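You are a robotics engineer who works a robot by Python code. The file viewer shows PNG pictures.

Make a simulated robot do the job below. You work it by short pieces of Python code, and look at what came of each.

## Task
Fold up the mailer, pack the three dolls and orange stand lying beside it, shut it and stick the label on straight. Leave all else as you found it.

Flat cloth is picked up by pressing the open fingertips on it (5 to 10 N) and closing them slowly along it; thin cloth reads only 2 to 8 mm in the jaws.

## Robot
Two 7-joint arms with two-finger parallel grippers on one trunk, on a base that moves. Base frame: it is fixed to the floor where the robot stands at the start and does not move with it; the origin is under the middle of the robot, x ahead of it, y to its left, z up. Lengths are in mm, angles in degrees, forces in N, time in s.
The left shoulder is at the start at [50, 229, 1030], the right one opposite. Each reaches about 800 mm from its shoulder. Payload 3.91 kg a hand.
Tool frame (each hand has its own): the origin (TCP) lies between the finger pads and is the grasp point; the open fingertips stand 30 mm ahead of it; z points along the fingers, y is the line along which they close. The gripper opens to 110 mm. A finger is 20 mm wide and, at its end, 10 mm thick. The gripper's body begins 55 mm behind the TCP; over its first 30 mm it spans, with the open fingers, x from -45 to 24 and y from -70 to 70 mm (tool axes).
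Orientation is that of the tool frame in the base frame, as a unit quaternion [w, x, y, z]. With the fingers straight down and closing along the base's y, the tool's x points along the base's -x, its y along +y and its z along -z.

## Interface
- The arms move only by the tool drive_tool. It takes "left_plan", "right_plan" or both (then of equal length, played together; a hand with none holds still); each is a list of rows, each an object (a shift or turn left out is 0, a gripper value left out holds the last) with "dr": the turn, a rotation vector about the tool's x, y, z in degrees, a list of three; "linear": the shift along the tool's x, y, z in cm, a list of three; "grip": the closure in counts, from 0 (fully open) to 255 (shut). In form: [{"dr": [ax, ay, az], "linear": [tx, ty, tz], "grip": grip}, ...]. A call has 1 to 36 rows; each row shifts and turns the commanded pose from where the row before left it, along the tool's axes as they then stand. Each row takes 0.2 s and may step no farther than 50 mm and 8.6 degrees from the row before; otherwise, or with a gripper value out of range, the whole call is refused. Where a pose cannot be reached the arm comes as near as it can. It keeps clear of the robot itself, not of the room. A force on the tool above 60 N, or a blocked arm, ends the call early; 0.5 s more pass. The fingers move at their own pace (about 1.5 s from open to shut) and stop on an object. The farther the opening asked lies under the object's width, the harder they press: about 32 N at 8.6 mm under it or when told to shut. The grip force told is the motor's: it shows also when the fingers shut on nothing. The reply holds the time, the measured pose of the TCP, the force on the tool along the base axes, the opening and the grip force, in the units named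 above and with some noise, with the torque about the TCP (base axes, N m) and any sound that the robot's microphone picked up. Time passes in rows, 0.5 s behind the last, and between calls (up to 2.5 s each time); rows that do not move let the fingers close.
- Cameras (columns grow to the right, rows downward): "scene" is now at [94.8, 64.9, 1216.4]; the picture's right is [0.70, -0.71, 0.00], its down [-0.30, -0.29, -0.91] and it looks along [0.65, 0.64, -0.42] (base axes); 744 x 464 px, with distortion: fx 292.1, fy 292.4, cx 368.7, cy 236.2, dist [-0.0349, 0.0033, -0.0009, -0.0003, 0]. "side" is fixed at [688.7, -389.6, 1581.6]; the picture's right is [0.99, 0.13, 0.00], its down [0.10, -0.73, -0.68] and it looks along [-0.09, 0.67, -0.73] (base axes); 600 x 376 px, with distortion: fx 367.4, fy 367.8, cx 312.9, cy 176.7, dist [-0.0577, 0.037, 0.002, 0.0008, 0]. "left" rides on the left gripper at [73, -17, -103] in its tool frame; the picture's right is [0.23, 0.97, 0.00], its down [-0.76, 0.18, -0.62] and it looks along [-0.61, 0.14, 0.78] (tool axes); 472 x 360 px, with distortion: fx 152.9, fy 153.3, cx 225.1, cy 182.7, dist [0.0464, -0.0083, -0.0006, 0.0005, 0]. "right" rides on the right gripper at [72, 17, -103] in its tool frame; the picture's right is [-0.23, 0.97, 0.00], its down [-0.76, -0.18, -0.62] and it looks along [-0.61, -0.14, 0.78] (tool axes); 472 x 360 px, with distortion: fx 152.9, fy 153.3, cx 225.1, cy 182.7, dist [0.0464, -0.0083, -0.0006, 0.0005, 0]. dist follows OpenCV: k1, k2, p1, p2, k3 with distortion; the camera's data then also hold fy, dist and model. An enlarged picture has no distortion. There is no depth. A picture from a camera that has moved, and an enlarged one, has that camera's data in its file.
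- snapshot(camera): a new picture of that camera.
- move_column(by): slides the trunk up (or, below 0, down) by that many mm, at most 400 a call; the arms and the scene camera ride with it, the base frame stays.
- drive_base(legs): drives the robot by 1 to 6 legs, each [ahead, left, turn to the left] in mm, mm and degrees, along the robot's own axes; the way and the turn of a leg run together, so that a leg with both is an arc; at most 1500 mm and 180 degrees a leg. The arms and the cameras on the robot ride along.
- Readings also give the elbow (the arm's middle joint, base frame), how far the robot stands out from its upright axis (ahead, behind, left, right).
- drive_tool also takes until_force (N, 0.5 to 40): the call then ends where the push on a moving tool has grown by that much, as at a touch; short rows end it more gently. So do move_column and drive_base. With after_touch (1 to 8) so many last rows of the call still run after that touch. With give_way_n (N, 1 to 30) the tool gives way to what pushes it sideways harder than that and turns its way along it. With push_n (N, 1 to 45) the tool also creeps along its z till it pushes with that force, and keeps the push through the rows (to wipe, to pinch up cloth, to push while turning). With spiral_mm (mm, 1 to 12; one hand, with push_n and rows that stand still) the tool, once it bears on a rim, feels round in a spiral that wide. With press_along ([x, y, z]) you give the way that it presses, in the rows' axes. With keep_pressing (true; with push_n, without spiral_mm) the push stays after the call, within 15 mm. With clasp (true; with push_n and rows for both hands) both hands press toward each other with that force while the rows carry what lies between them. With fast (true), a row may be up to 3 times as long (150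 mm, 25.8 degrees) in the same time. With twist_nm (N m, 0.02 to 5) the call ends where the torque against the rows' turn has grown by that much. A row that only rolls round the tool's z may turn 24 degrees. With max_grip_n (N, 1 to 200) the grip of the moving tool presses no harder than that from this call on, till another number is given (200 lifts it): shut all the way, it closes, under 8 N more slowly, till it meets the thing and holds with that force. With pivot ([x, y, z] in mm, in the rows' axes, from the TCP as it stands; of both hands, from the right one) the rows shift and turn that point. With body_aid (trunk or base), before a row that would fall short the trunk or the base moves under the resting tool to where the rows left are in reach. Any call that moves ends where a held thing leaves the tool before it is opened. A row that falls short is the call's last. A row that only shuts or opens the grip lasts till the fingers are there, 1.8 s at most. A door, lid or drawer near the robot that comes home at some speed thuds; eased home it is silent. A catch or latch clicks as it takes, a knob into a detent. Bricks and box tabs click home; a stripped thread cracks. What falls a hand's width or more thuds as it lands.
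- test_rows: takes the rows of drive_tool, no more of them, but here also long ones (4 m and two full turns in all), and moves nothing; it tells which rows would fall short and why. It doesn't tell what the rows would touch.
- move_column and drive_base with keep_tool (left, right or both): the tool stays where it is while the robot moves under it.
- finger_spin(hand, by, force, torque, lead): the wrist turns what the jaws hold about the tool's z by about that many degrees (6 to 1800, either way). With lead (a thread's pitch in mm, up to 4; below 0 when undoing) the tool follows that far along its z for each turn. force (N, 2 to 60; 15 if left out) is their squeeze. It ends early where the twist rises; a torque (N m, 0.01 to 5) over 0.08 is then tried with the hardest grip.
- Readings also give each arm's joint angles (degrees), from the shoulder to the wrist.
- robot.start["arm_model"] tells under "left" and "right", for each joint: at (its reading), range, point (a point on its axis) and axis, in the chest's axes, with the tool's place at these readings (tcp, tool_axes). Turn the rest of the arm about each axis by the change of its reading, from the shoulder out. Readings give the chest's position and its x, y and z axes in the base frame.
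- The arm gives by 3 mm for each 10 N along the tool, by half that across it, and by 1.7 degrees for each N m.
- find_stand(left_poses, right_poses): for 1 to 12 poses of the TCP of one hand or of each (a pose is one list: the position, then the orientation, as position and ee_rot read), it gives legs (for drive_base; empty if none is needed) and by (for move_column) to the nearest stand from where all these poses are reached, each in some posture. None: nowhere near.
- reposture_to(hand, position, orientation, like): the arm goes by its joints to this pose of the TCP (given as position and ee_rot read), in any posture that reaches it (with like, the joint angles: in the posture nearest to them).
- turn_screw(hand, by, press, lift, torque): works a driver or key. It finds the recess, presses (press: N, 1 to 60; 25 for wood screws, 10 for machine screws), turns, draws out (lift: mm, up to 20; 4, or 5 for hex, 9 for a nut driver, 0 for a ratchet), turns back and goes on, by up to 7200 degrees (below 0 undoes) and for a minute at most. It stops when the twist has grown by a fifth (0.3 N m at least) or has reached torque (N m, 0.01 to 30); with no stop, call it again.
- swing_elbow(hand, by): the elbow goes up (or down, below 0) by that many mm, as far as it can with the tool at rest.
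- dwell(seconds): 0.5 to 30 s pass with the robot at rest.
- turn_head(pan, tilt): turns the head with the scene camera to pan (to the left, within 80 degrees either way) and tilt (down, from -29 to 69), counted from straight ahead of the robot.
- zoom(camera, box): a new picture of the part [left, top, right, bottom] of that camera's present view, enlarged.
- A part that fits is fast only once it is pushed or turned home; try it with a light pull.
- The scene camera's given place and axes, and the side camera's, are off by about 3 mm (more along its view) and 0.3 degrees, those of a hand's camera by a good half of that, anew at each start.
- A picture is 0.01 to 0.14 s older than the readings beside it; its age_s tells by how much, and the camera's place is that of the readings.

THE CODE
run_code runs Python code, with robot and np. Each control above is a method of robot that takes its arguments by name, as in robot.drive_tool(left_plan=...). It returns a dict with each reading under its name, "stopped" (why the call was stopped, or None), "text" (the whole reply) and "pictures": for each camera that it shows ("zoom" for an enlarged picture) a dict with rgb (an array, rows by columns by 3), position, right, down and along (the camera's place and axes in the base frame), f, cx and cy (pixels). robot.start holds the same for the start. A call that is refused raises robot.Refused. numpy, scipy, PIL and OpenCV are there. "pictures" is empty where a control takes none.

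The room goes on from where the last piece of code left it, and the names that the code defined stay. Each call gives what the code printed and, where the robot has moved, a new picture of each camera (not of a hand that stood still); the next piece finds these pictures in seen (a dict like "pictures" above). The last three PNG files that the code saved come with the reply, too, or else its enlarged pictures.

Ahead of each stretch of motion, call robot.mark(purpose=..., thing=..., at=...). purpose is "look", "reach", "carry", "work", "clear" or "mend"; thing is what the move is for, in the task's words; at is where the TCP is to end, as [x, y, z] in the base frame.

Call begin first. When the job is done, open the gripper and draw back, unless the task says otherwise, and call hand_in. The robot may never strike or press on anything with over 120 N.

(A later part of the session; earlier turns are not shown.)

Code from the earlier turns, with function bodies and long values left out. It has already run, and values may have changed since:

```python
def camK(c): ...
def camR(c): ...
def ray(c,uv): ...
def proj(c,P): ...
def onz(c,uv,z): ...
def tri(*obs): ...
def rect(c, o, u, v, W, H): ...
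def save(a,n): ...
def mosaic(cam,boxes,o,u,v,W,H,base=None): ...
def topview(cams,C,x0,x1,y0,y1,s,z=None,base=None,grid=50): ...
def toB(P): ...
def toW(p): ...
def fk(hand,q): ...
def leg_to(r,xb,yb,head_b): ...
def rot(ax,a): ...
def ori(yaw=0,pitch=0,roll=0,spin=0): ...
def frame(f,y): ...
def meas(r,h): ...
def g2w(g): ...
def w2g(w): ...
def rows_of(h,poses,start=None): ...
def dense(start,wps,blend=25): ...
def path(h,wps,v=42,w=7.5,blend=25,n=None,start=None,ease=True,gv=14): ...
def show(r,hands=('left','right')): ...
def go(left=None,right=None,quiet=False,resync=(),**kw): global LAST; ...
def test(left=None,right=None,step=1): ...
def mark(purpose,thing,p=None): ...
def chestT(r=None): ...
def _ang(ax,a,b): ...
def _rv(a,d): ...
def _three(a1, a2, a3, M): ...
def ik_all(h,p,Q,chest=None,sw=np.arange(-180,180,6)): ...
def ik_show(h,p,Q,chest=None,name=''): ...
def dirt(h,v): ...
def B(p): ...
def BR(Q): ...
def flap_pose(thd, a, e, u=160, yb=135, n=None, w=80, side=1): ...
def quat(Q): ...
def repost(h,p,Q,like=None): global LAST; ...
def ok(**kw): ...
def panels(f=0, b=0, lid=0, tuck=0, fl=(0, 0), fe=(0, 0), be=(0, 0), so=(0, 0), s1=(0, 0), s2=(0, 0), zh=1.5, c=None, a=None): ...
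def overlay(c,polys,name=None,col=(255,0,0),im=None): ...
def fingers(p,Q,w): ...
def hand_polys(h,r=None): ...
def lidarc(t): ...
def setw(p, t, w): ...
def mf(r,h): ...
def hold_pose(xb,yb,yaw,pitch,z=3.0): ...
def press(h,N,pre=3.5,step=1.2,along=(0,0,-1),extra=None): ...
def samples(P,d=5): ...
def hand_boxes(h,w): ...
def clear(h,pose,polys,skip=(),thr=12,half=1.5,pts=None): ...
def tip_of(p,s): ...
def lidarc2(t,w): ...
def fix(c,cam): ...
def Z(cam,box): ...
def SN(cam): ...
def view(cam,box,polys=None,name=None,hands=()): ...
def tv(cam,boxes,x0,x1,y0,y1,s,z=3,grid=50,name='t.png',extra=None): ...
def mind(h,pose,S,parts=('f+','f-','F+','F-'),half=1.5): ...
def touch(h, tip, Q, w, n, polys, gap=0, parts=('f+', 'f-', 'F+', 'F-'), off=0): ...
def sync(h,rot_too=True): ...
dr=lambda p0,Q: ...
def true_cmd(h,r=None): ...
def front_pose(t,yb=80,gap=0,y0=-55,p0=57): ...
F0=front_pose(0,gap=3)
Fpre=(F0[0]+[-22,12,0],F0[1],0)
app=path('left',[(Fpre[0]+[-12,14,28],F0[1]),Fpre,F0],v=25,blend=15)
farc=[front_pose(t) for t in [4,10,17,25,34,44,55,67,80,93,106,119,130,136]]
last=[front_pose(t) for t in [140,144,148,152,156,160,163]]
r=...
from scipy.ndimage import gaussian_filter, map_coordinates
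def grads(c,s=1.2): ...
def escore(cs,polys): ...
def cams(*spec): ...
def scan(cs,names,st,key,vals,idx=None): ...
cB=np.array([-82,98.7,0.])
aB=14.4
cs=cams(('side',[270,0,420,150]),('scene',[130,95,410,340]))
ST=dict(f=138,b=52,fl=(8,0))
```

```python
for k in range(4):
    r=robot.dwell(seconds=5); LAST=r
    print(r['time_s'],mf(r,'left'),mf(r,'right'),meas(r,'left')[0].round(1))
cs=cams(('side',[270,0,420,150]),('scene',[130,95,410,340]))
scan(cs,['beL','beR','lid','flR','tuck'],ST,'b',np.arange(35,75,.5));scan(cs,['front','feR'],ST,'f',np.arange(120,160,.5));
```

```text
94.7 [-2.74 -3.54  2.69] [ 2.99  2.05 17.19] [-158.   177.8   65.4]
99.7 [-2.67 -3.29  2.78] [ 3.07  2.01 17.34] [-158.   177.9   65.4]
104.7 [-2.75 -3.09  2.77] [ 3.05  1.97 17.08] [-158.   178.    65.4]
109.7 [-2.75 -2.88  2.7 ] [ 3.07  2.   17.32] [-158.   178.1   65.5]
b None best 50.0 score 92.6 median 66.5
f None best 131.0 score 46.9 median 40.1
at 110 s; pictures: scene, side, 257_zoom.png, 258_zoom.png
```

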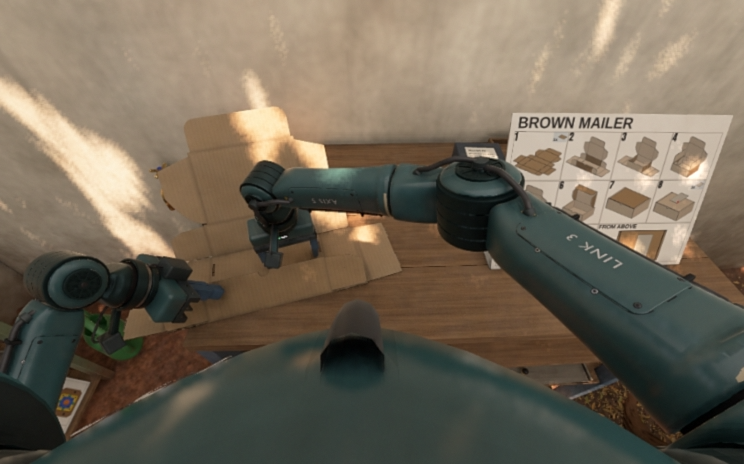

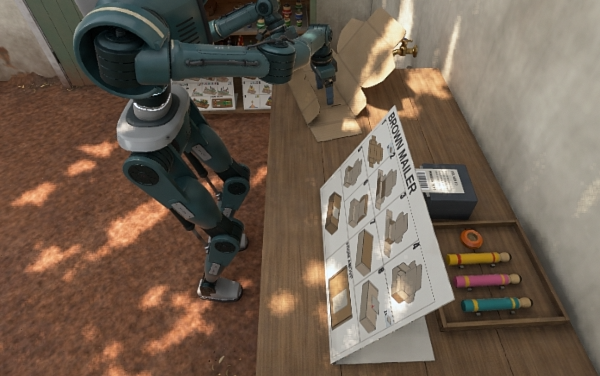

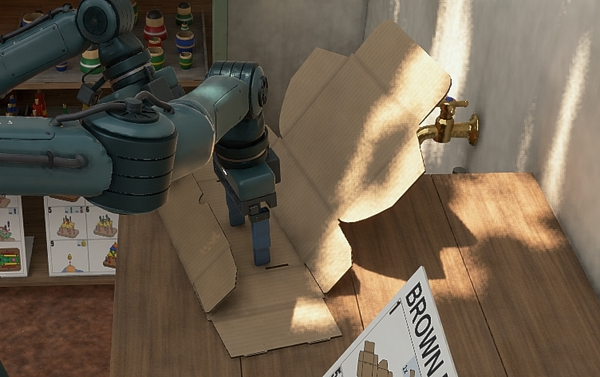

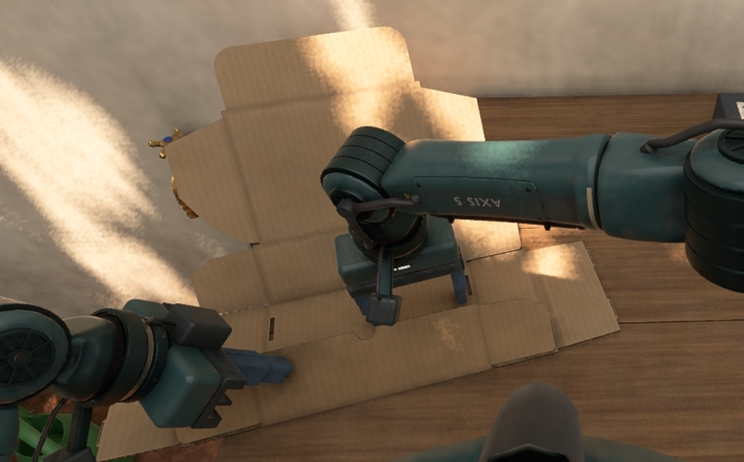

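```python
def pframe(name,st):
    # origin on the hinge, hinge axis, radial axis, and the normal on the panel's outer (printed) side
    P=panels(**st)[name]; s=1 if name[-1]=='L' else -1
    if name[:2] in('fe','be','fl'):
        a=P[-2]-P[0]; a/=np.linalg.norm(a); d=P[3]-P[0]; d-=a*(d@a); d/=np.linalg.norm(d); o=P[0]-a*(2 if name[:2]=='fl' else 2.5)
        n=-np.cross(a,d)*s*(-1 if name[:2]=='fe' else 1)
    else:
        a=P[1]-P[0]; a/=np.linalg.norm(a); o=(P[0]+P[1])/2; d=(P[2]+P[3])/2-o; d/=np.linalg.norm(d); n=-np.cross(a,d)*s
    return o,a,d,n
def push_pose(h,name,st,along,r_,Q,w=0,gap=0,with_=(),off=0,parts=('f+','f-','F+','F-')):
    o,a,d,n=pframe(name,st); pn=panels(**st)
    return touch(h,o+a*along+d*r_,Q,w,n,[pn[k] for k in (name,)+tuple(with_)],gap=gap,off=off,parts=parts)
for nme in ('feL','feR','beL','beR','flL','soL','inR'): print(nme,[np.round(rot('z',-aB)@v,2) for v in pframe(nme,{})[1:]])
ST=dict(f=65,b=50,fl=(15,0))
def fe_state(ph): return dict(ST,f=np.interp(ph,[0,8,60,122],[63,73,72,63]),fe=(ph,0))
def fe_pose(ph,gap=0):
    Q=BR(ori(yaw=np.interp(ph,[0,122],[-55,-85]),pitch=np.interp(ph,[0,122],[52,48])))
    return push_pose('left','feL',fe_state(ph),30,46,Q,gap=gap)
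sync('left')
RH=(*meas(LAST,'right'),86)
for ph in (0,10,40,70,100,122):
    fp=fe_pose(ph); print(ph,(fp[0]+30*fp[1][:,2]).round(),clear('left',fp,panels(**fe_state(ph)),thr=10))
E0=fe_pose(0,gap=5)
rel=[front_pose(t,gap=g_) for t,g_ in ((122,0),(108,0),(92,1),(76,2))]
rel=rel+path('left',[E0],start=rel[-1],v=25)
earp=[fe_pose(ph) for ph in (0,8,20,35,50,65,80,95,108,118,124)]
mark('reach','mailer ear',E0[0])
if ok(left=rel+earp):
    r=go(left=rel+[rel[-1]]*2)
    cs=cams(('side',[270,0,420,150]),('scene',[130,180,410,370]))
    scan(cs,['front','feR'],ST,'f',np.arange(40,100,1.)); overlay(cs[0][0],panels(**ST),'a.png');overlay(cs[1][0],panels(**ST),'b.png');
```

```text
feL [array([-1.,  0.,  0.]), array([-0.,  1.,  0.]), array([ 0.,  0., -1.])]
feR [array([-1., -0.,  0.]), array([-0., -1.,  0.]), array([ 0.,  0., -1.])]
beL [array([ 1., -0.,  0.]), array([0., 1., 0.]), array([ 0.,  0., -1.])]
beR [array([1., 0., 0.]), array([ 0., -1.,  0.]), array([ 0.,  0., -1.])]
flL [array([ 1., -0.,  0.]), array([0., 1., 0.]), array([ 0.,  0., -1.])]
soL [array([1., 0., 0.]), array([0., 1., 0.]), array([ 0.,  0., -1.])]
inR [array([ 1., -0.,  0.]), array([-0., -1.,  0.]), array([ 0.,  0., -1.])]
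0 [-223.  229.   21.] {'f+:feL': 1.5, 'f-:feL': 8.5, 'F+:feL': 0.5}
10 [-210.  234.   29.] {'f+:feL': 0.3, 'f-:feL': 6.4, 'F+:feL': 4.3}
40 [-185.  236.   36.] {'f+:feL': 0.5, 'f-:feL': 3.2}
70 [-163.  222.   43.] {'f+:feL': 0.6, 'f-:feL': 0.1}
100 [-155.  201.   48.] {'f+:feL': 2.9, 'f-:feL': 1.0}
122 [-155.  183.   48.] {'f+:feL': 5.5, 'f-:feL': 0.6}
Traceback (most recent call last):
  File "code48", line 25, in <module>
    rel=[front_pose(t,gap=g_) for t,g_ in ((122,0),(108,0),(92,1),(76,2))]
         ~~~~~~~~~~^^^^^^^^^^
  File "code43", line 6, in front_pose
    pn=panels(f=t,**ST); return touch('left',tip,Q,0,n,[pn['front'],pn['feL']],gap=gap)
TypeError: panels() got multiple values for keyword argument 'f'
at 110 s; pictures: none, as the robot has not moved
```

```python
ST0=dict(ST); ST={k:v for k,v in ST0.items() if k!='f'}
rel=[front_pose(t,gap=g_) for t,g_ in ((122,0),(108,0),(92,1),(76,2))]
ST=ST0
rel=rel+path('left',[E0],start=rel[-1],v=25)
earp=[fe_pose(ph) for ph in (0,8,20,35,50,65,80,95,108,118,124)]
mark('reach','mailer ear',E0[0])
if ok(left=rel+earp):
    r=go(left=rel+[rel[-1]]*2)
    cs=cams(('side',[270,0,420,150]),('scene',[130,180,410,370]))
    scan(cs,['front','feR'],ST,'f',np.arange(40,100,1.)); overlay(cs[0][0],panels(**ST),'a.png');overlay(cs[1][0],panels(**ST),'b.png');
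```

```text
test 20 rows, step 1 : every row is in reach
t 112.0 stopped: None
 left: p [-243.3  243.6   37.1] -cmd [1.9 0.3 0.2] rot err [-0.2  0.4 -0.2] F [0.6 0.6 0.4] T [-0.01 -0.01  0.01] w 0.0 gf 24.8 q [-42, 16, 39, 128, 81, -70, -62] elb [-639.  243.  133.]
 right: p [-50.1  52.4  32.2] -cmd [-0.2  0.1  0.2] rot err [ 0.1 -0.1  0.4] F [ 2.2  1.6 18.1] T [-0.09 -0.03 -0.2 ] w 85.8 gf 0.0 q [76, -16, -100, 54, -102, 74, -125] elb [-187. -221.  288.]
  | left_mean force: [0.29, 0.34, -0.14]
  | right_mean force: [2.08, 1.54, 18.09]
  | left joints allow a turn about the tool's z of: [110.0, -240.0]
  | stops so far: 1
f None best 61.0 score 52.1 median 38.0
at 112 s; pictures: scene, left, side, a.png, b.png
```

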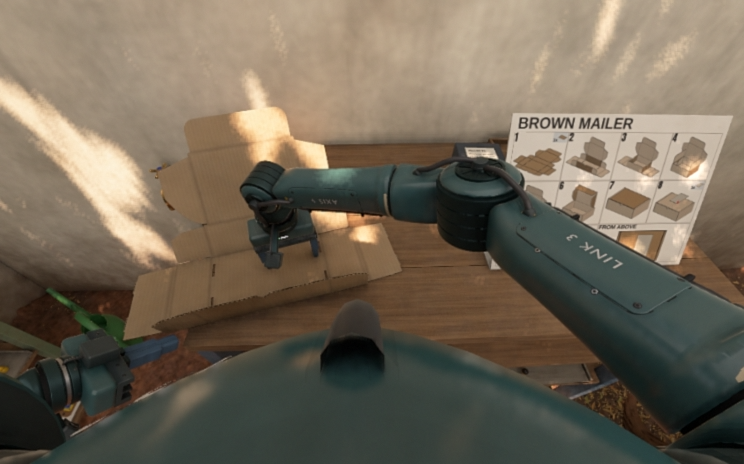

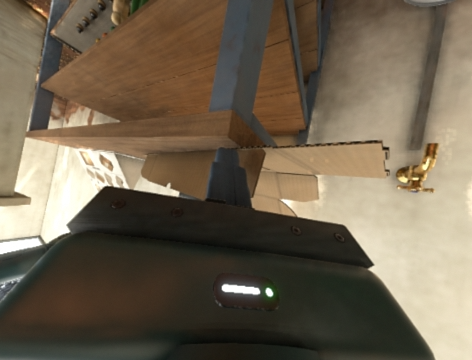

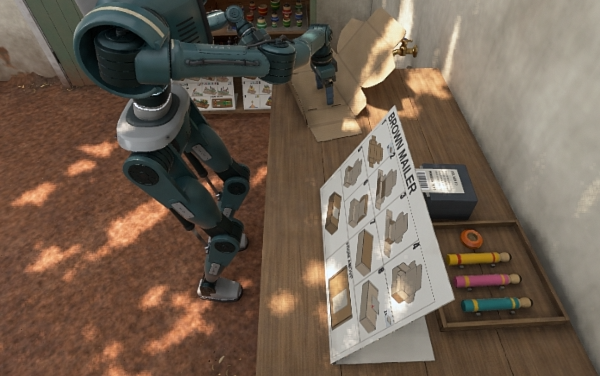

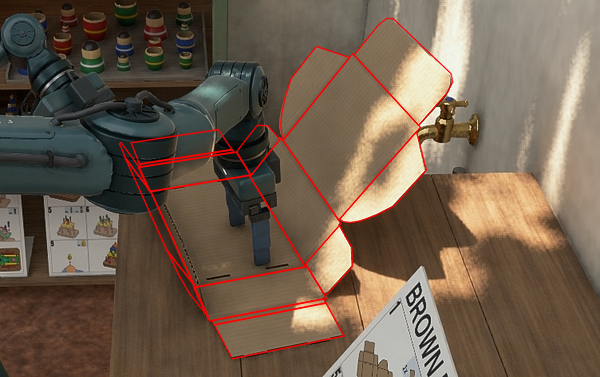

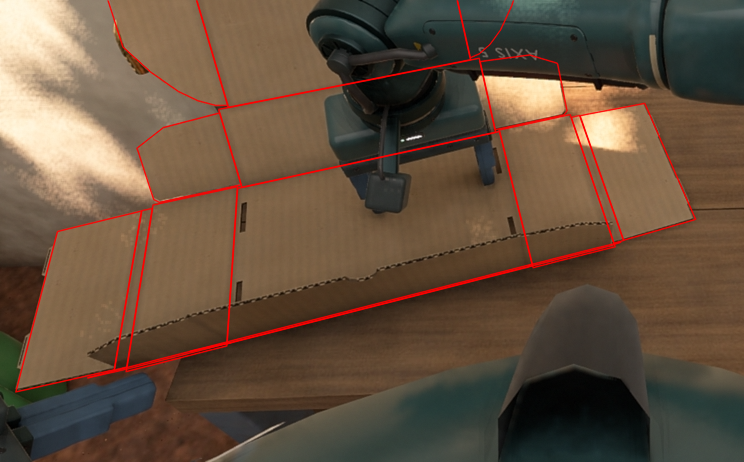

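```python
def fit_pts(obs,key,st,vals,idx=None):
    best=[]
    for v in vals:
        s=dict(st)
        if idx is None: s[key]=v
        else: t=list(s.get(key,(0,0))); t[idx]=v; s[key]=tuple(t)
        pn=panels(**s); best.append(sum(np.linalg.norm(proj(c,toW(pn[n][i]))-uv) for c,n,i,uv in obs)/len(obs))
    k=int(np.argmin(best)); print(key,vals[k],'px err %.1f'%best[k]); return vals[k]
scan(cs,['front','feR','feL'],ST,'f',np.arange(75,110,.5)); overlay(cs[1][0],panels(**ST),'b.png')
for k in range(2):
    r=robot.dwell(seconds=5); LAST=r
    cs=cams(('side',[270,0,420,150]),('scene',[130,180,410,370]))
    scan(cs,['front','feR','feL'],ST,'f',np.arange(70,110,.5)); scan(cs,['beL','beR','lid','flR','tuck'],ST,'b',np.arange(35,75,.5))
overlay(cs[0][0],panels(**ST),'a.png');overlay(cs[1][0],panels(**ST),'c.png');
```

```text
f None best 80.5 score 59.8 median 41.7
f None best 80.5 score 59.5 median 41.1
b None best 50.0 score 72.8 median 53.5
f None best 80.5 score 59.6 median 41.3
b None best 50.0 score 72.7 median 53.6
at 122 s; pictures: scene, side, b.png, a.png, c.png
```

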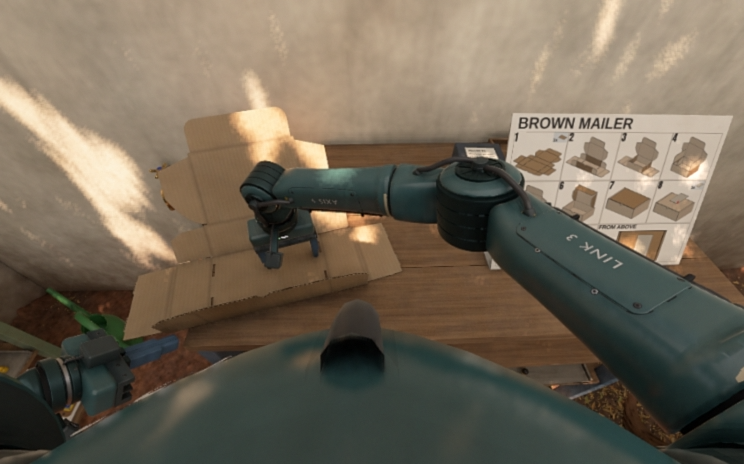

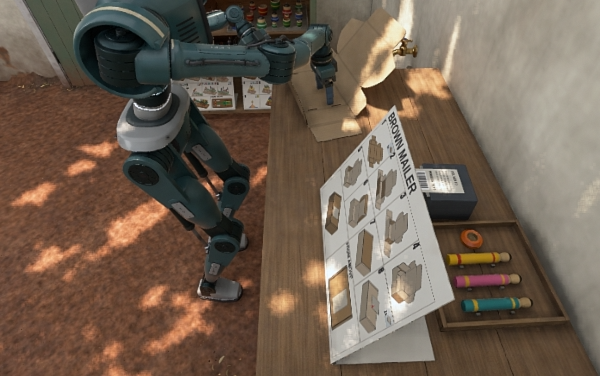

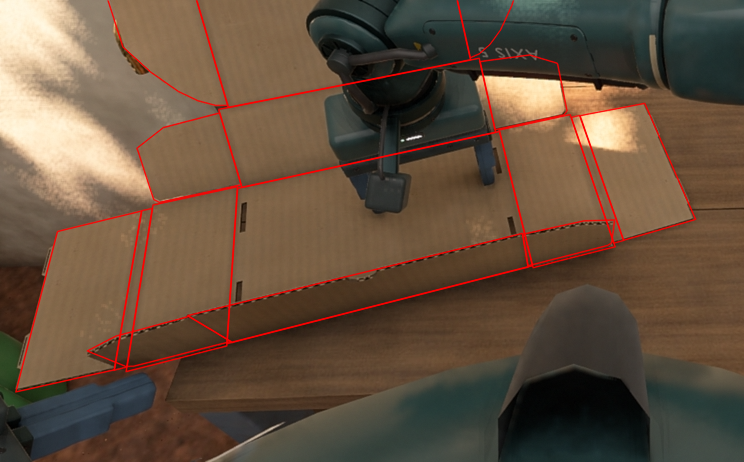

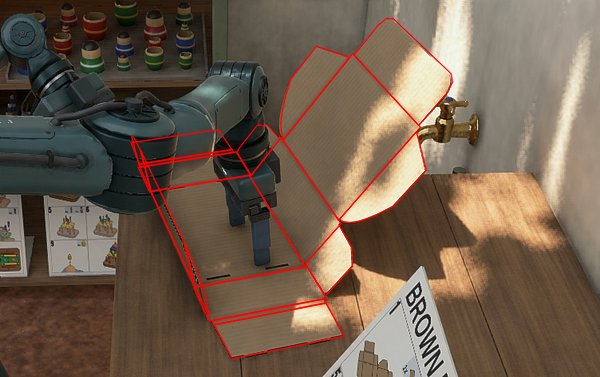

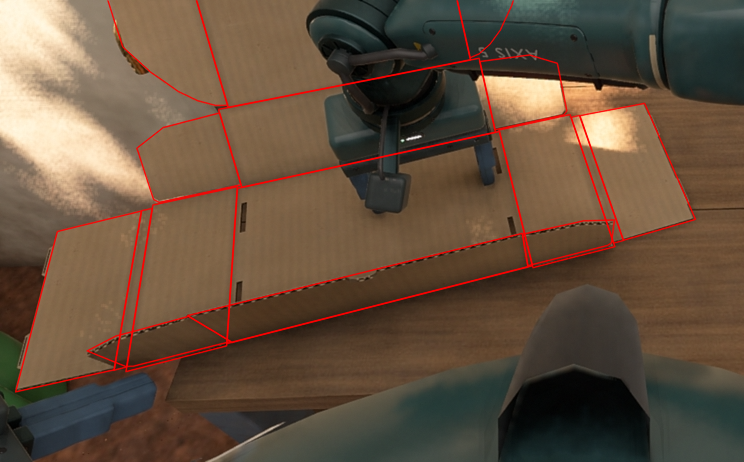

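```python
ST=dict(f=80.5,b=50,fl=(15,0)); sync('left',False)
def fe_state(ph): return dict(ST,f=np.interp(ph,[0,8,60,122],[80.5,86,86,79]),fe=(ph,0))
def fe_pose(ph,gap=0):
    Q=BR(ori(yaw=np.interp(ph,[0,122],[-55,-85]),pitch=np.interp(ph,[0,122],[52,45])))
    return push_pose('left','feL',fe_state(ph),27,46,Q,gap=gap)
phs=(0,8,20,35,50,65,80,95,108,118,125)
earp=[fe_pose(ph) for ph in phs]
for ph,fp in list(zip(phs,earp))[::2]: print(ph,(fp[0]+30*fp[1][:,2]).round(),clear('left',fp,panels(**fe_state(ph)),thr=10))
relp=[fe_pose(ph,gap=g_) for ph,g_ in((112,0),(95,1),(78,3),(62,6))]
mark('work','mailer ear',earp[-1][0])
if ok(left=earp+relp):
    r=go(left=earp+[earp[-1]]*3)
    view('scene',[130,210,330,370],panels(**fe_state(125)),name='a.png')
    r=go(left=relp+[relp[-1]]*2)
    cs=cams(('scene',[130,210,330,370]))
    scan(cs,['front','feR'],ST,'f',np.arange(70,110,.5)); scan(cs,['feL'],ST,'fe',np.arange(30,120,1.),0); overlay(cs[0][0],panels(**ST),'b.png')
```

```text
0 [-213.  232.   26.] {'f+:feL': 0.4, 'f-:feL': 7.7, 'F+:feL': 4.5}
20 [-194.  238.   29.] {'f+:feL': -0.2, 'f-:feL': 6.1}
50 [-168.  235.   30.] {'f+:feL': 0.3, 'f-:feL': 2.9}
80 [-149.  218.   33.] {'f+:feL': 1.3, 'f-:feL': 1.3}
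108 [-142.  199.   36.] {'f+:feL': 4.5, 'f-:feL': 1.2}
125 [-143.  185.   37.] {'f+:feL': 6.4, 'f-:feL': 0.8}
test 15 rows, step 1 : every row is in reach
t 124.9 stopped: None
 left: p [-149.2  206.5   56.9] -cmd [ 0.4  1.2 -0.8] rot err [ 0.2  0.4 -0.3] F [-0.1  0.9 -0.1] T [-0.02  0.01  0.  ] w 0.0 gf 24.3 q [-14, 42, 16, 113, 85, -83, -62] elb [-488.  353.  136.]
 right: p [-50.2  52.4  32.2] -cmd [-0.3  0.2  0.2] rot err [-0.  -0.3  0.2] F [ 2.1  0.  15.7] T [-0.11 -0.01 -0.13] w 85.8 gf 0.0 q [76, -16, -100, 54, -102, 74, -125] elb [-187. -221.  288.]
  | left_mean force: [-0.58, 1.04, 0.29]
  | right_mean force: [2.22, 1.81, 15.94]
  | left joints allow a turn about the tool's z of: [110.0, -240.0]
  | stops so far: 1
t 126.2 stopped: None
 left: p [-176.7  252.2   49.6] -cmd [-1.5  0.1 -1.2] rot err [ 0.   0.5 -0.3] F [-0.  -0.2  0.8] T [-0.02 -0.01 -0.02] w 0.0 gf 25.3 q [-27, 35, 30, 116, 85, -77, -61] elb [-549.  326.  132.]
 right: p [-50.2  52.4  32.2] -cmd [-0.3  0.2  0.2] rot err [-0.  -0.3  0.2] F [ 2.2  0.6 18.8] T [-0.12  0.05 -0.13] w 85.8 gf 0.2 q [76, -16, -100, 54, -102, 74, -125] elb [-187. -221.  288.]
  | left_mean force: [-0.37, 0.09, 0.65]
  | right_mean force: [2.68, 1.91, 16.18]
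  | left joints allow a turn about the tool's z of: [110.0, -240.0]
  | stops so far: 1
f None best 78.5 score 24.1 median 13.9
fe 0 best 65.0 score 8.2 median 4.0
at 126 s; pictures: scene, left, side, a.png, b.png
```

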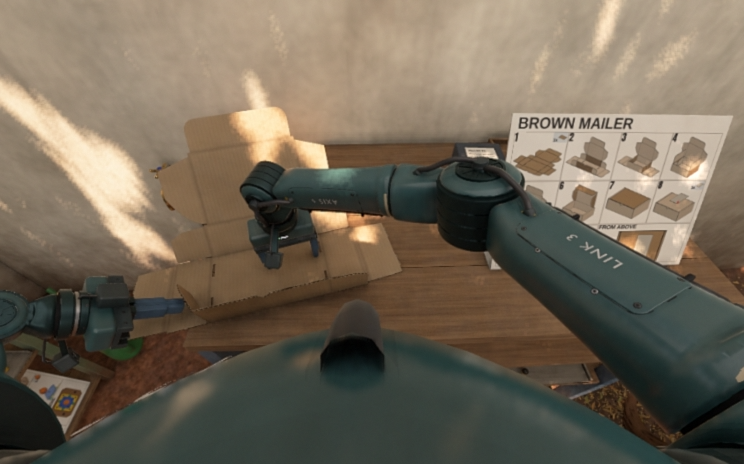

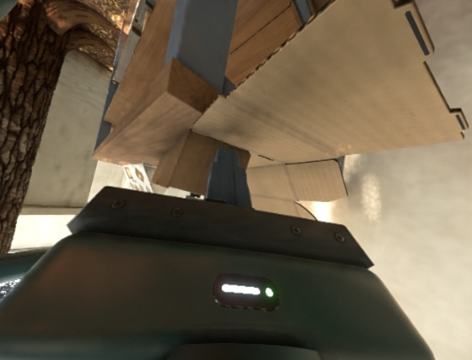

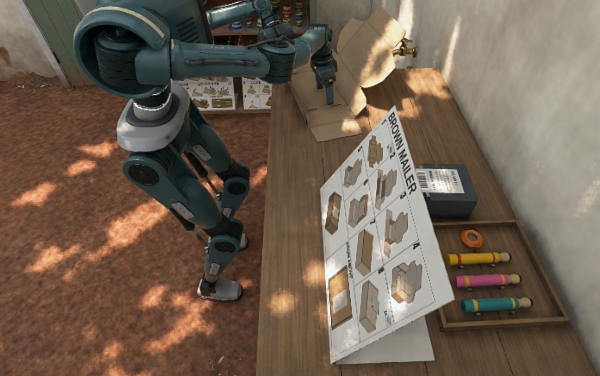

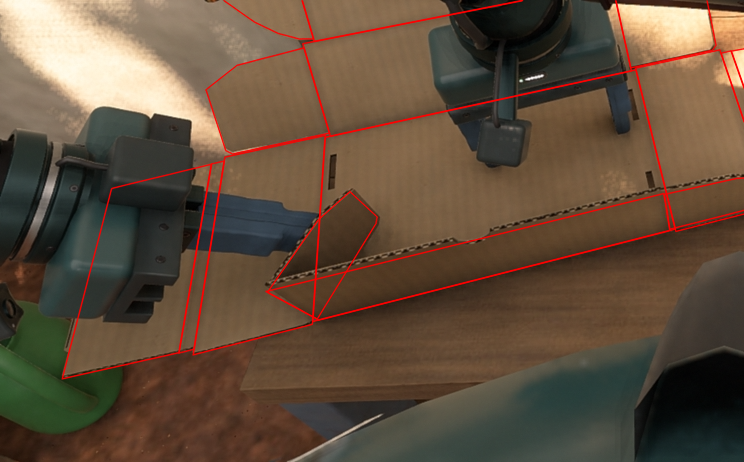

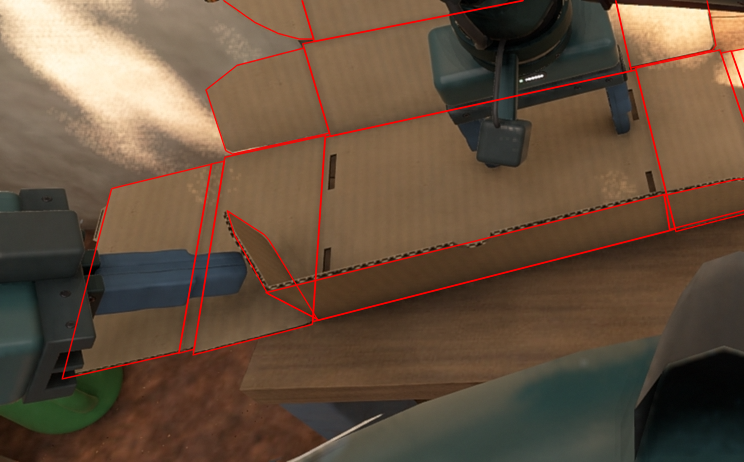

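```python
ST=dict(f=80,b=50,fl=(15,0),fe=(65,0)); sync('left',False)
def be_state(ph,b=None): return dict(ST,b=np.interp(ph,[0,10,60,125],[70,78,78,64]) if b is None else b,be=(ph,0))
def be_pose(ph,b=None,gap=0):
    Q=BR(ori(yaw=np.interp(ph,[0,60,125],[-88,-88,-92]),pitch=np.interp(ph,[0,60,125],[62,55,50])))
    return push_pose('left','beL',be_state(ph,b),28,np.interp(ph,[0,30],[50,46]),Q,gap=gap)
seq=[(0,50),(0,60),(0,70)]+[(ph,None) for ph in (10,22,36,50,65,80,95,108,118,126)]
earp=[be_pose(*s) for s in seq]
for s,fp in list(zip(seq,earp)): print(s,(rot('z',-aB)@(fp[0]+30*fp[1][:,2]-cB)).round(),clear('left',fp,panels(**be_state(*s)),thr=10))
E0=be_pose(0,50,gap=4); f_=E0[1][:,2]
app=path('left',[(E0[0]-45*f_+BR(np.eye(3))@[-60,0,0],E0[1]),(E0[0]-45*f_+BR(np.eye(3))@[12,0,-8],E0[1]),E0],v=35,blend=20)
print([clear('left',p,panels(**ST),thr=6) for p in app])
relp=[be_pose(ph,b,gap=g_) for ph,b,g_ in((112,58,0),(95,54,2),(78,52,4),(64,50,8))]
ik_show('left',*E0[:2])
g=ok(left=app+earp+relp)
```

```text
(0, 50) [116. 165.   4.] {'f-:beL': 5.9, 'F-:beL': 0.0}
(0, 60) [113. 165.  12.] {'f-:beL': 6.0, 'F-:beL': 0.0}
(0, 70) [108. 165.  19.] {'f-:beL': 6.0, 'F-:beL': 0.0}
(10, None) [ 91. 166.  27.] {'f-:beL': 4.5, 'F-:beL': -0.1}
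(22, None) [ 77. 164.  30.] {'f+:beL': 9.1, 'f-:beL': 0.7, 'F-:beL': 0.1}
(36, None) [ 66. 160.  32.] {'f+:beL': 7.9, 'f-:beL': 0.6, 'F-:beL': 5.3}
(50, None) [ 55. 155.  35.] {'f+:beL': 6.1, 'f-:beL': 0.4}
(65, None) [ 46. 145.  37.] {'f+:beL': 4.1, 'f-:beL': 0.4}
(80, None) [ 42. 133.  41.] {'f+:beL': 2.2, 'f-:beL': 0.3}
(95, None) [ 41. 119.  43.] {'f+:beL': 0.2, 'f-:beL': 1.3}
(108, None) [ 43. 110.  45.] {'f+:beL': 0.8, 'f-:beL': 3.6, 'body:flL': 1.9}
(118, None) [ 46. 102.  46.] {'f+:beL': 0.5, 'f-:beL': 4.9, 'body:flL': -5.5}
(126, None) [49. 96. 46.] {'f+:beL': 0.4, 'f-:beL': 6.1, 'body:flL': -6.8}
[{}, {}, {}, {}, {}, {}, {}, {'F-:beL': 4.0}]
 d=579
   j6 1 sw -6 .. 150 n 27 best 120 [62, 59, -103, 45, -6, 74, 58] m 41 E [-295.  390.  275.]
   j6 -1 sw -6 .. 150 n 22 best 72 [33, 52, -34, 45, 126, -83, -106] m 32 E [-327.  373.  203.]
test 25 rows, step 1 : every row is in reach
at 126 s; pictures: scene, side
```

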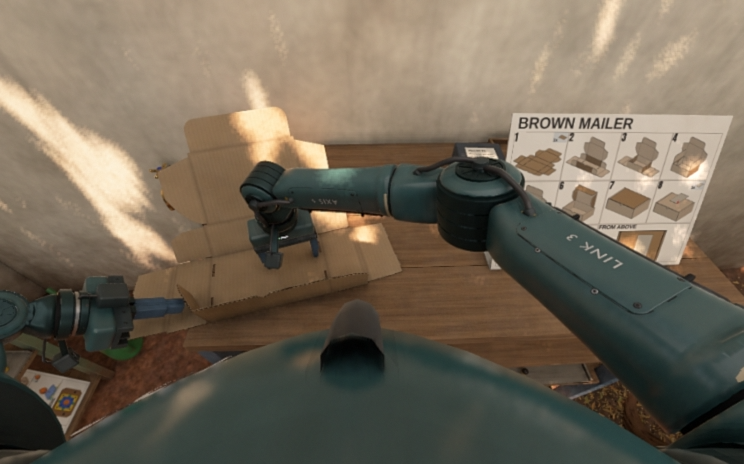

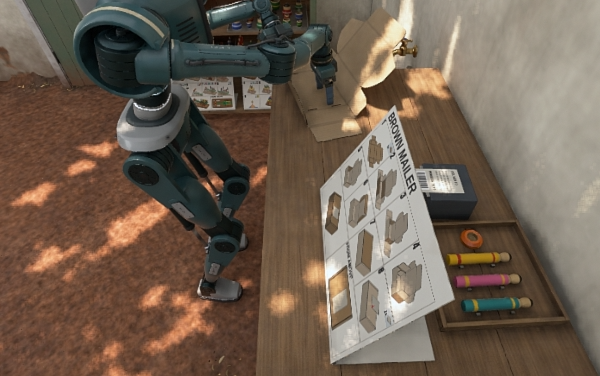

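```python
def be_pose(ph,b=None,gap=0):
    Q=BR(ori(yaw=np.interp(ph,[0,30,125],[-88,-88,-58]),pitch=np.interp(ph,[0,60,125],[62,56,52])))
    return push_pose('left','beL',be_state(ph,b),28,np.interp(ph,[0,30],[50,46]),Q,gap=gap)
earp=[be_pose(*s) for s in seq]
relp=[be_pose(ph,b,gap=g_) for ph,b,g_ in((112,58,0),(95,54,2),(78,52,4),(64,50,8))]
bad=False
for s,fp in list(zip(seq,earp)):
    c_={k:v for k,v in clear('left',fp,panels(**be_state(*s)),thr=10).items() if not k.endswith('beL')}; print(s,c_); bad|=any(v<3 for v in c_.values())
if not bad and ok(left=app+earp+relp):
    mark('reach','mailer ear',E0[0]); go(left=app,quiet=True)
    mark('work','mailer ear',earp[-1][0])
    r=go(left=earp+[earp[-1]]*3)
    view('scene',[130,110,380,340],panels(**be_state(126)),name='a.png')
    view('side',[270,0,420,150],panels(**be_state(126)),name='b.png')
```

```text
(0, 50) {}
(0, 60) {}
(0, 70) {}
(10, None) {}
(22, None) {}
(36, None) {}
(50, None) {}
(65, None) {}
(80, None) {}
(95, None) {}
(108, None) {}
(118, None) {'body:feL': 4.6}
(126, None) {'body:feL': 5.1}
test 25 rows, step 1 : every row is in reach
t 131.5 stopped: None
 left: p [-71.2 218.3  64.4] -cmd [0.9 0.6 1.5] rot err [-0.2  0.1 -0.2] F [-0.5  0.4  0.7] T [-0.03 -0.02  0.  ] w 0.0 gf 24.5 q [-9, 35, 14, 111, 72, -67, -43] elb [-473.  324.  111.]
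 right: p [-50.4  52.4  32.2] -cmd [-0.5  0.1  0.2] rot err [-0.  -0.3  0.1] F [ 2.8  1.2 18.1] T [-0.11  0.01 -0.07] w 85.9 gf 0.0 q [76, -16, -100, 54, -102, 74, -125] elb [-187. -221.  288.]
  | left_mean force: [-0.32, 0.28, 0.35]
  | right_mean force: [2.02, 1.41, 17.89]
  | left joints allow a turn about the tool's z of: [130.0, -240.0]
  | stops so far: 1
at 132 s; pictures: scene, left, side, a.png, b.png
```

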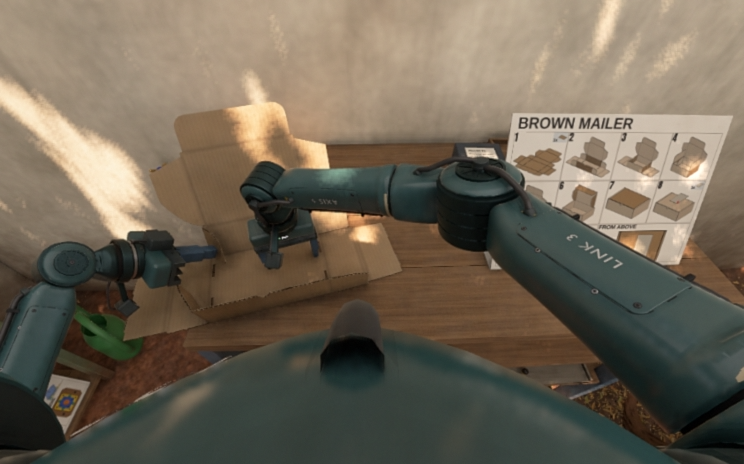

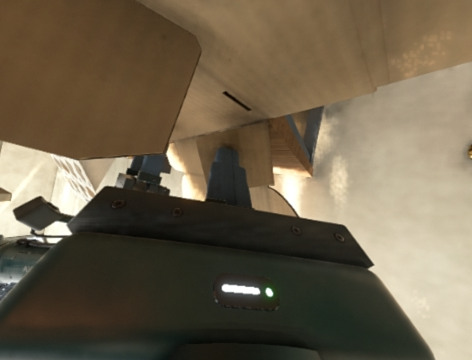

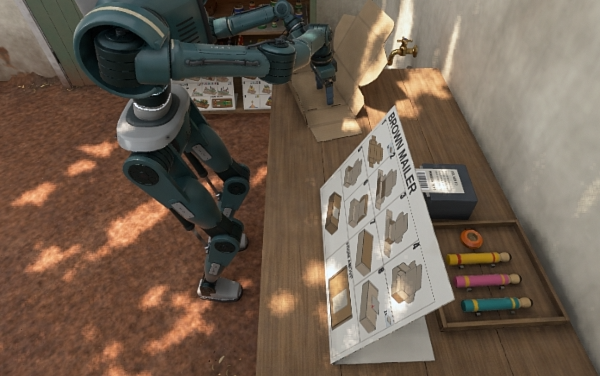

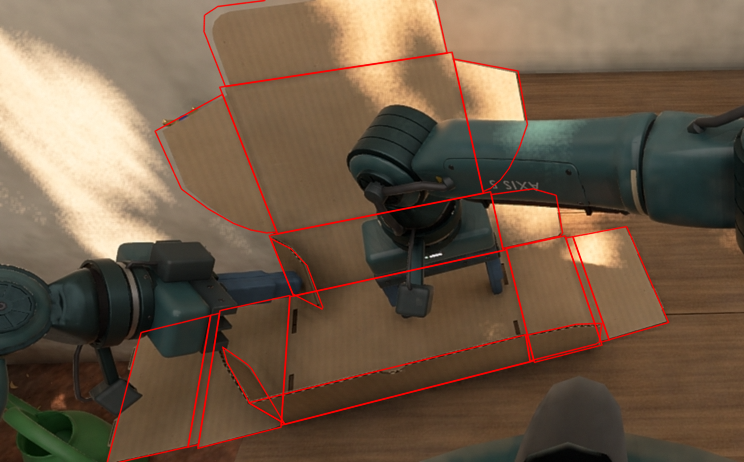

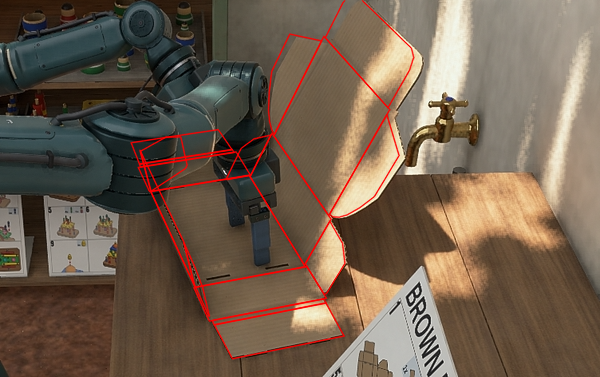

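```python
LAST=robot.dwell(seconds=8)
ST=dict(f=80,b=50,fl=(15,0),fe=(65,0),be=(65,0)); sync('left',False)
def wing_pose(t,gap=0):
    Q=BR(ori(yaw=-78,pitch=np.interp(t,[0,90],[62,66])))
    return push_pose('left','inL',dict(ST,so=(t,0)),-5,np.interp(t,[0,25],[44,46]),Q,gap=gap,with_=('spL','soL'))
W0=wing_pose(0,gap=4); f_=W0[1][:,2]
last_=relp[-1]
def Bv(v): return rot('z',aB)@np.array(v,float)
app=path('left',[(W0[0]+Bv([5,10,62]),W0[1]),(W0[0]+Bv([0,48,40]),W0[1]),(W0[0]+Bv([0,34,4]),W0[1]),W0],v=38,blend=18,start=last_)
print([clear('left',p,panels(**ST),thr=7) for p in relp+app])
ts=(4,10,18,27,37,47,57,67,77,85,90,93)
wp=[wing_pose(t) for t in ts]
for t,fp in list(zip(ts,wp))[::3]: print(t,(rot('z',-aB)@(fp[0]+30*fp[1][:,2]-cB)).round(),clear('left',fp,panels(**dict(ST,so=(t,0))),thr=10))
if ok(left=relp+app+wp):
    mark('reach','mailer side wall',W0[0]); r=go(left=relp+app)
    cs=cams(('scene',[130,110,380,340]),('side',[270,0,420,150]))
    scan(cs,['beR','lid','flR','tuck'],ST,'b',np.arange(35,85,.5)); scan(cs[:1],['beL'],ST,'be',np.arange(40,110,1.),0); overlay(cs[0][0],panels(**ST),'a.png')
    view('left',None,{k:v for k,v in panels(**ST).items() if k=='inL'},name='b.png')
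```

```text
[{'f+:beL': 6.4, 'F+:beL': -2.9}, {'f+:beL': -5.9, 'f-:beL': -3.0, 'F+:beL': -5.8, 'F-:beL': -2.3}, {'f+:beL': -1.5, 'f-:beL': -4.3, 'F-:beL': 6.6}, {}, {}, {}, {}, {}, {}, {}, {}, {'F+:inL': 5.5, 'F-:inL': 4.0}]
4 [ -5. 244. -15.] {'f+:inL': 3.5, 'f-:inL': 3.5, 'F+:inL': 1.4, 'F-:inL': 0.0}
27 [ -5. 236.  47.] {'f+:inL': 1.0, 'f-:inL': 0.0, 'F+:inL': 5.2, 'F-:inL': 2.3}
57 [ -5. 197. 100.] {'f+:inL': 1.8, 'f-:inL': -0.2}
85 [ -5. 138. 126.] {'f+:inL': 2.0, 'f-:inL': -0.0}
test 24 rows, step 1 : every row is in reach
t 142.3 stopped: None
 left: p [-162.   355.5  -17.5] -cmd [-3.1 -0.4 -0.6] rot err [-0.3  0.6 -0.4] F [ 0.5 -0.7 -0.2] T [ 0.01 -0.   -0.04] w 0.0 gf 24.1 q [-12, 39, 28, 73, 102, -90, -98] elb [-483.  344.  129.]
 right: p [-50.5  52.3  32.2] -cmd [-0.6  0.   0.2] rot err [-0.  -0.3  0.1] F [ 1.7  1.2 17.4] T [-0.12 -0.01 -0.06] w 85.9 gf 0.1 q [76, -16, -100, 54, -102, 74, -125] elb [-187. -221.  288.]
  | left joints allow a turn about the tool's z of: [70.0, -290.0]
  | stops so far: 1
b None best 57.0 score 81.0 median 54.0
be 0 best 71.0 score 8.4 median 5.2
at 142 s; pictures: scene, left, side, a.png, b.png
```

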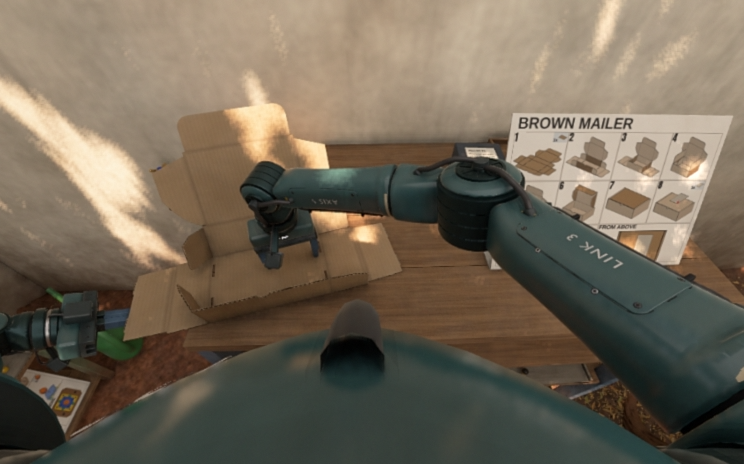

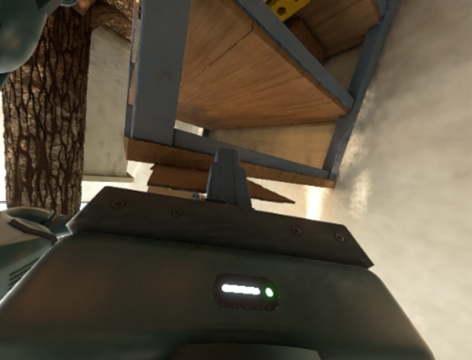

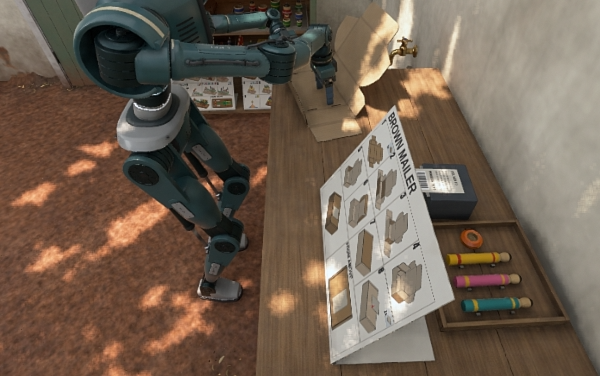

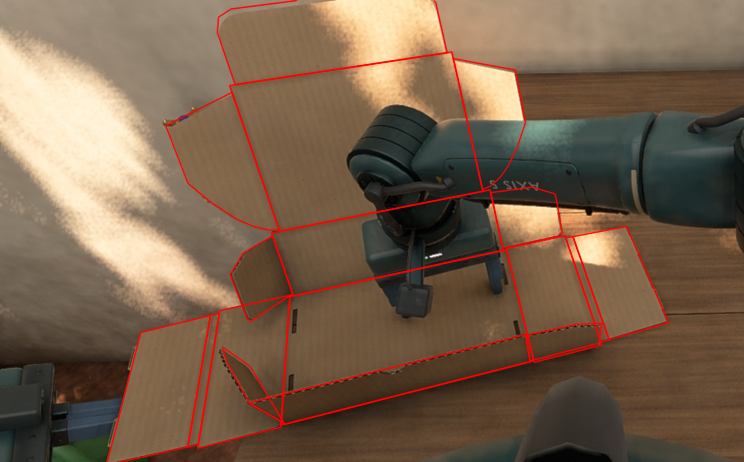

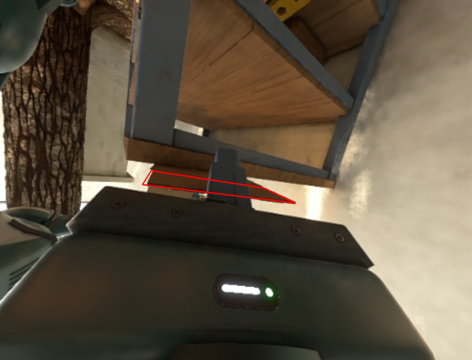

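```python
sync('left',False)
wp=[wing_pose(t) for t in ts]
mark('work','mailer side wall',wp[-1][0])
r=go(left=wp+[wp[-1]]*4)
S2=dict(ST,so=(90,0),fe=(90,0),be=(90,0))
cs=cams(('scene',[130,110,380,340]),('side',[240,0,400,150]))
overlay(cs[0][0],panels(**S2),'a.png');overlay(cs[1][0],panels(**S2),'b.png');
```

```text
t 145.6 stopped: None
 left: p [-125.6  239.6  139. ] -cmd [ 3.1  2.2 -0.1] rot err [-0.1  0.4 -0.3] F [-0.8  0.3 -0.4] T [-0.02 -0.04  0.  ] w 0.0 gf 24.9 q [-13, 39, 28, 109, 104, -81, -64] elb [-481.  345.  132.]
 right: p [-50.5  52.3  32.2] -cmd [-0.6  0.   0.2] rot err [-0.  -0.3  0.1] F [ 2.9  1.2 15.8] T [-0.11 -0.02 -0.11] w 85.9 gf 0.0 q [76, -16, -100, 54, -102, 74, -125] elb [-187. -223.  291.]
  | left_mean force: [-0.44, 0.69, -0.4]
  | right_mean force: [2.31, 1.45, 15.9]
  | left joints allow a turn about the tool's z of: [110.0, -270.0]
  | stops so far: 1
at 146 s; pictures: scene, left, side, a.png, b.png
```

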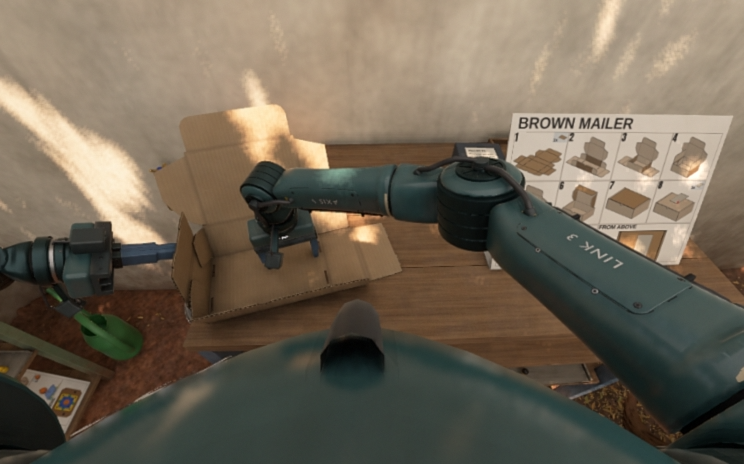

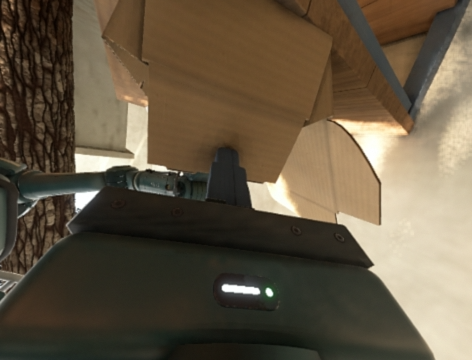

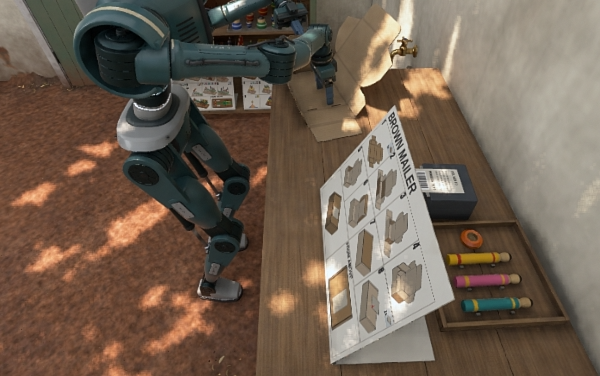

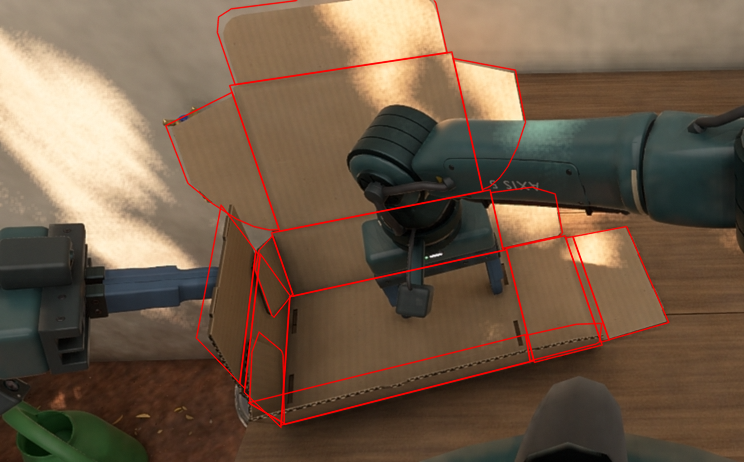

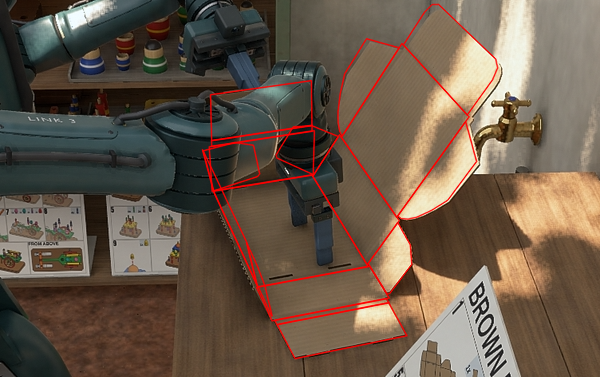

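```python
ST=dict(f=72,b=55,fl=(15,0),fe=(75,0),be=(75,0),so=(45,0)); sync('left',False)
relw=[wing_pose(t,gap=g_) for t,g_ in((86,0),(75,0),(63,1),(52,2),(44,4))]
def lid_pose(b,a,e,u,yb,w,gap=0.5):
    n=-1.5-gap+max(0,(yb-107.2))*np.tan(np.radians(e))
    return flap_pose(b,a,e,u=u,yb=yb,n=n,w=w)
keys=[(53,25,15,170,200,70),(53,25,15,175,148,70),(62,12,14,176,135,64),(70,-15,6,184,112,50),(74,-36,0,188,88,36),(74,-42,0,187,76,26)]
kp=[lid_pose(*k,gap=5 if i<2 else .5) for i,k in enumerate(keys)]
for k,p in zip(keys,kp):
    print(k,p[0].round(),clear('left',p,panels(**dict(ST,b=max(k[0],55))),thr=8)); 
ik_show('left',*kp[1][:2]);ik_show('left',*kp[-1][:2])
lw=relw[-1]
tr=path('left',[(lw[0]+Bv([15,45,12]),lw[1],10),(kp[0][0]+Bv([-40,25,5]),kp[0][1],60),kp[0],kp[1]],start=lw,blend=25)
print([clear('left',p,panels(**ST),thr=7) for p in tr])
lift=path('left',kp[2:],start=kp[1],v=20,blend=10)
g=ok(left=relw+tr+lift)
```

```text
(53, 25, 15, 170, 200, 70) [-17. 340. 163.] {}
(53, 25, 15, 175, 148, 70) [ 10. 293. 158.] {'cam:inL': -13.2}
(62, 12, 14, 176, 135, 64) [ -7. 279. 172.] {'f+:flL': 1.0, 'F+:flL': 1.4, 'cam:inL': -9.4}
(70, -15, 6, 184, 112, 50) [ -3. 262. 191.] {'f+:lid': 1.4, 'f+:flL': 1.2, 'F+:flL': 5.0}
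(74, -36, 0, 188, 88, 36) [  4. 237. 204.] {'f+:lid': 0.5, 'F+:lid': 0.5, 'F+:tuck': 6.2, 'f+:flL': 0.5, 'F+:flL': 0.5}
(74, -42, 0, 187, 76, 26) [ 12. 224. 204.] {'f+:lid': 0.5, 'F+:lid': 0.5, 'f+:tuck': 7.4, 'F+:tuck': 0.5, 'f+:flL': 3.4, 'F+:flL': 0.5}
 d=513
   j6 1 sw -6 .. 138 n 25 best 78 [11, 60, -22, 73, -2, 57, 100] m 58 E [-399.  403.  208.]
   j6 -1 sw -6 .. 138 n 21 best 24 [12, 29, 23, 73, 121, -74, -50] m 41 E [-379.  295.  104.]
 d=523
   j6 1 sw 30 .. 162 n 24 best 102 [97, 61, -108, 70, -31, 76, 109] m 39 E [-284.  397.  376.]
   j6 -1 sw 30 .. 162 n 18 best 84 [76, 62, -75, 70, 132, -83, -62] m 32 E [-289.  398.  327.]
[{}, {}, {}, {}, {}, {}, {}, {}, {}, {}, {'cam:inL': -3.0}, {'cam:inL': -13.2}]
test 28 rows, step 1 : every row is in reach
at 146 s; pictures: scene, side
```

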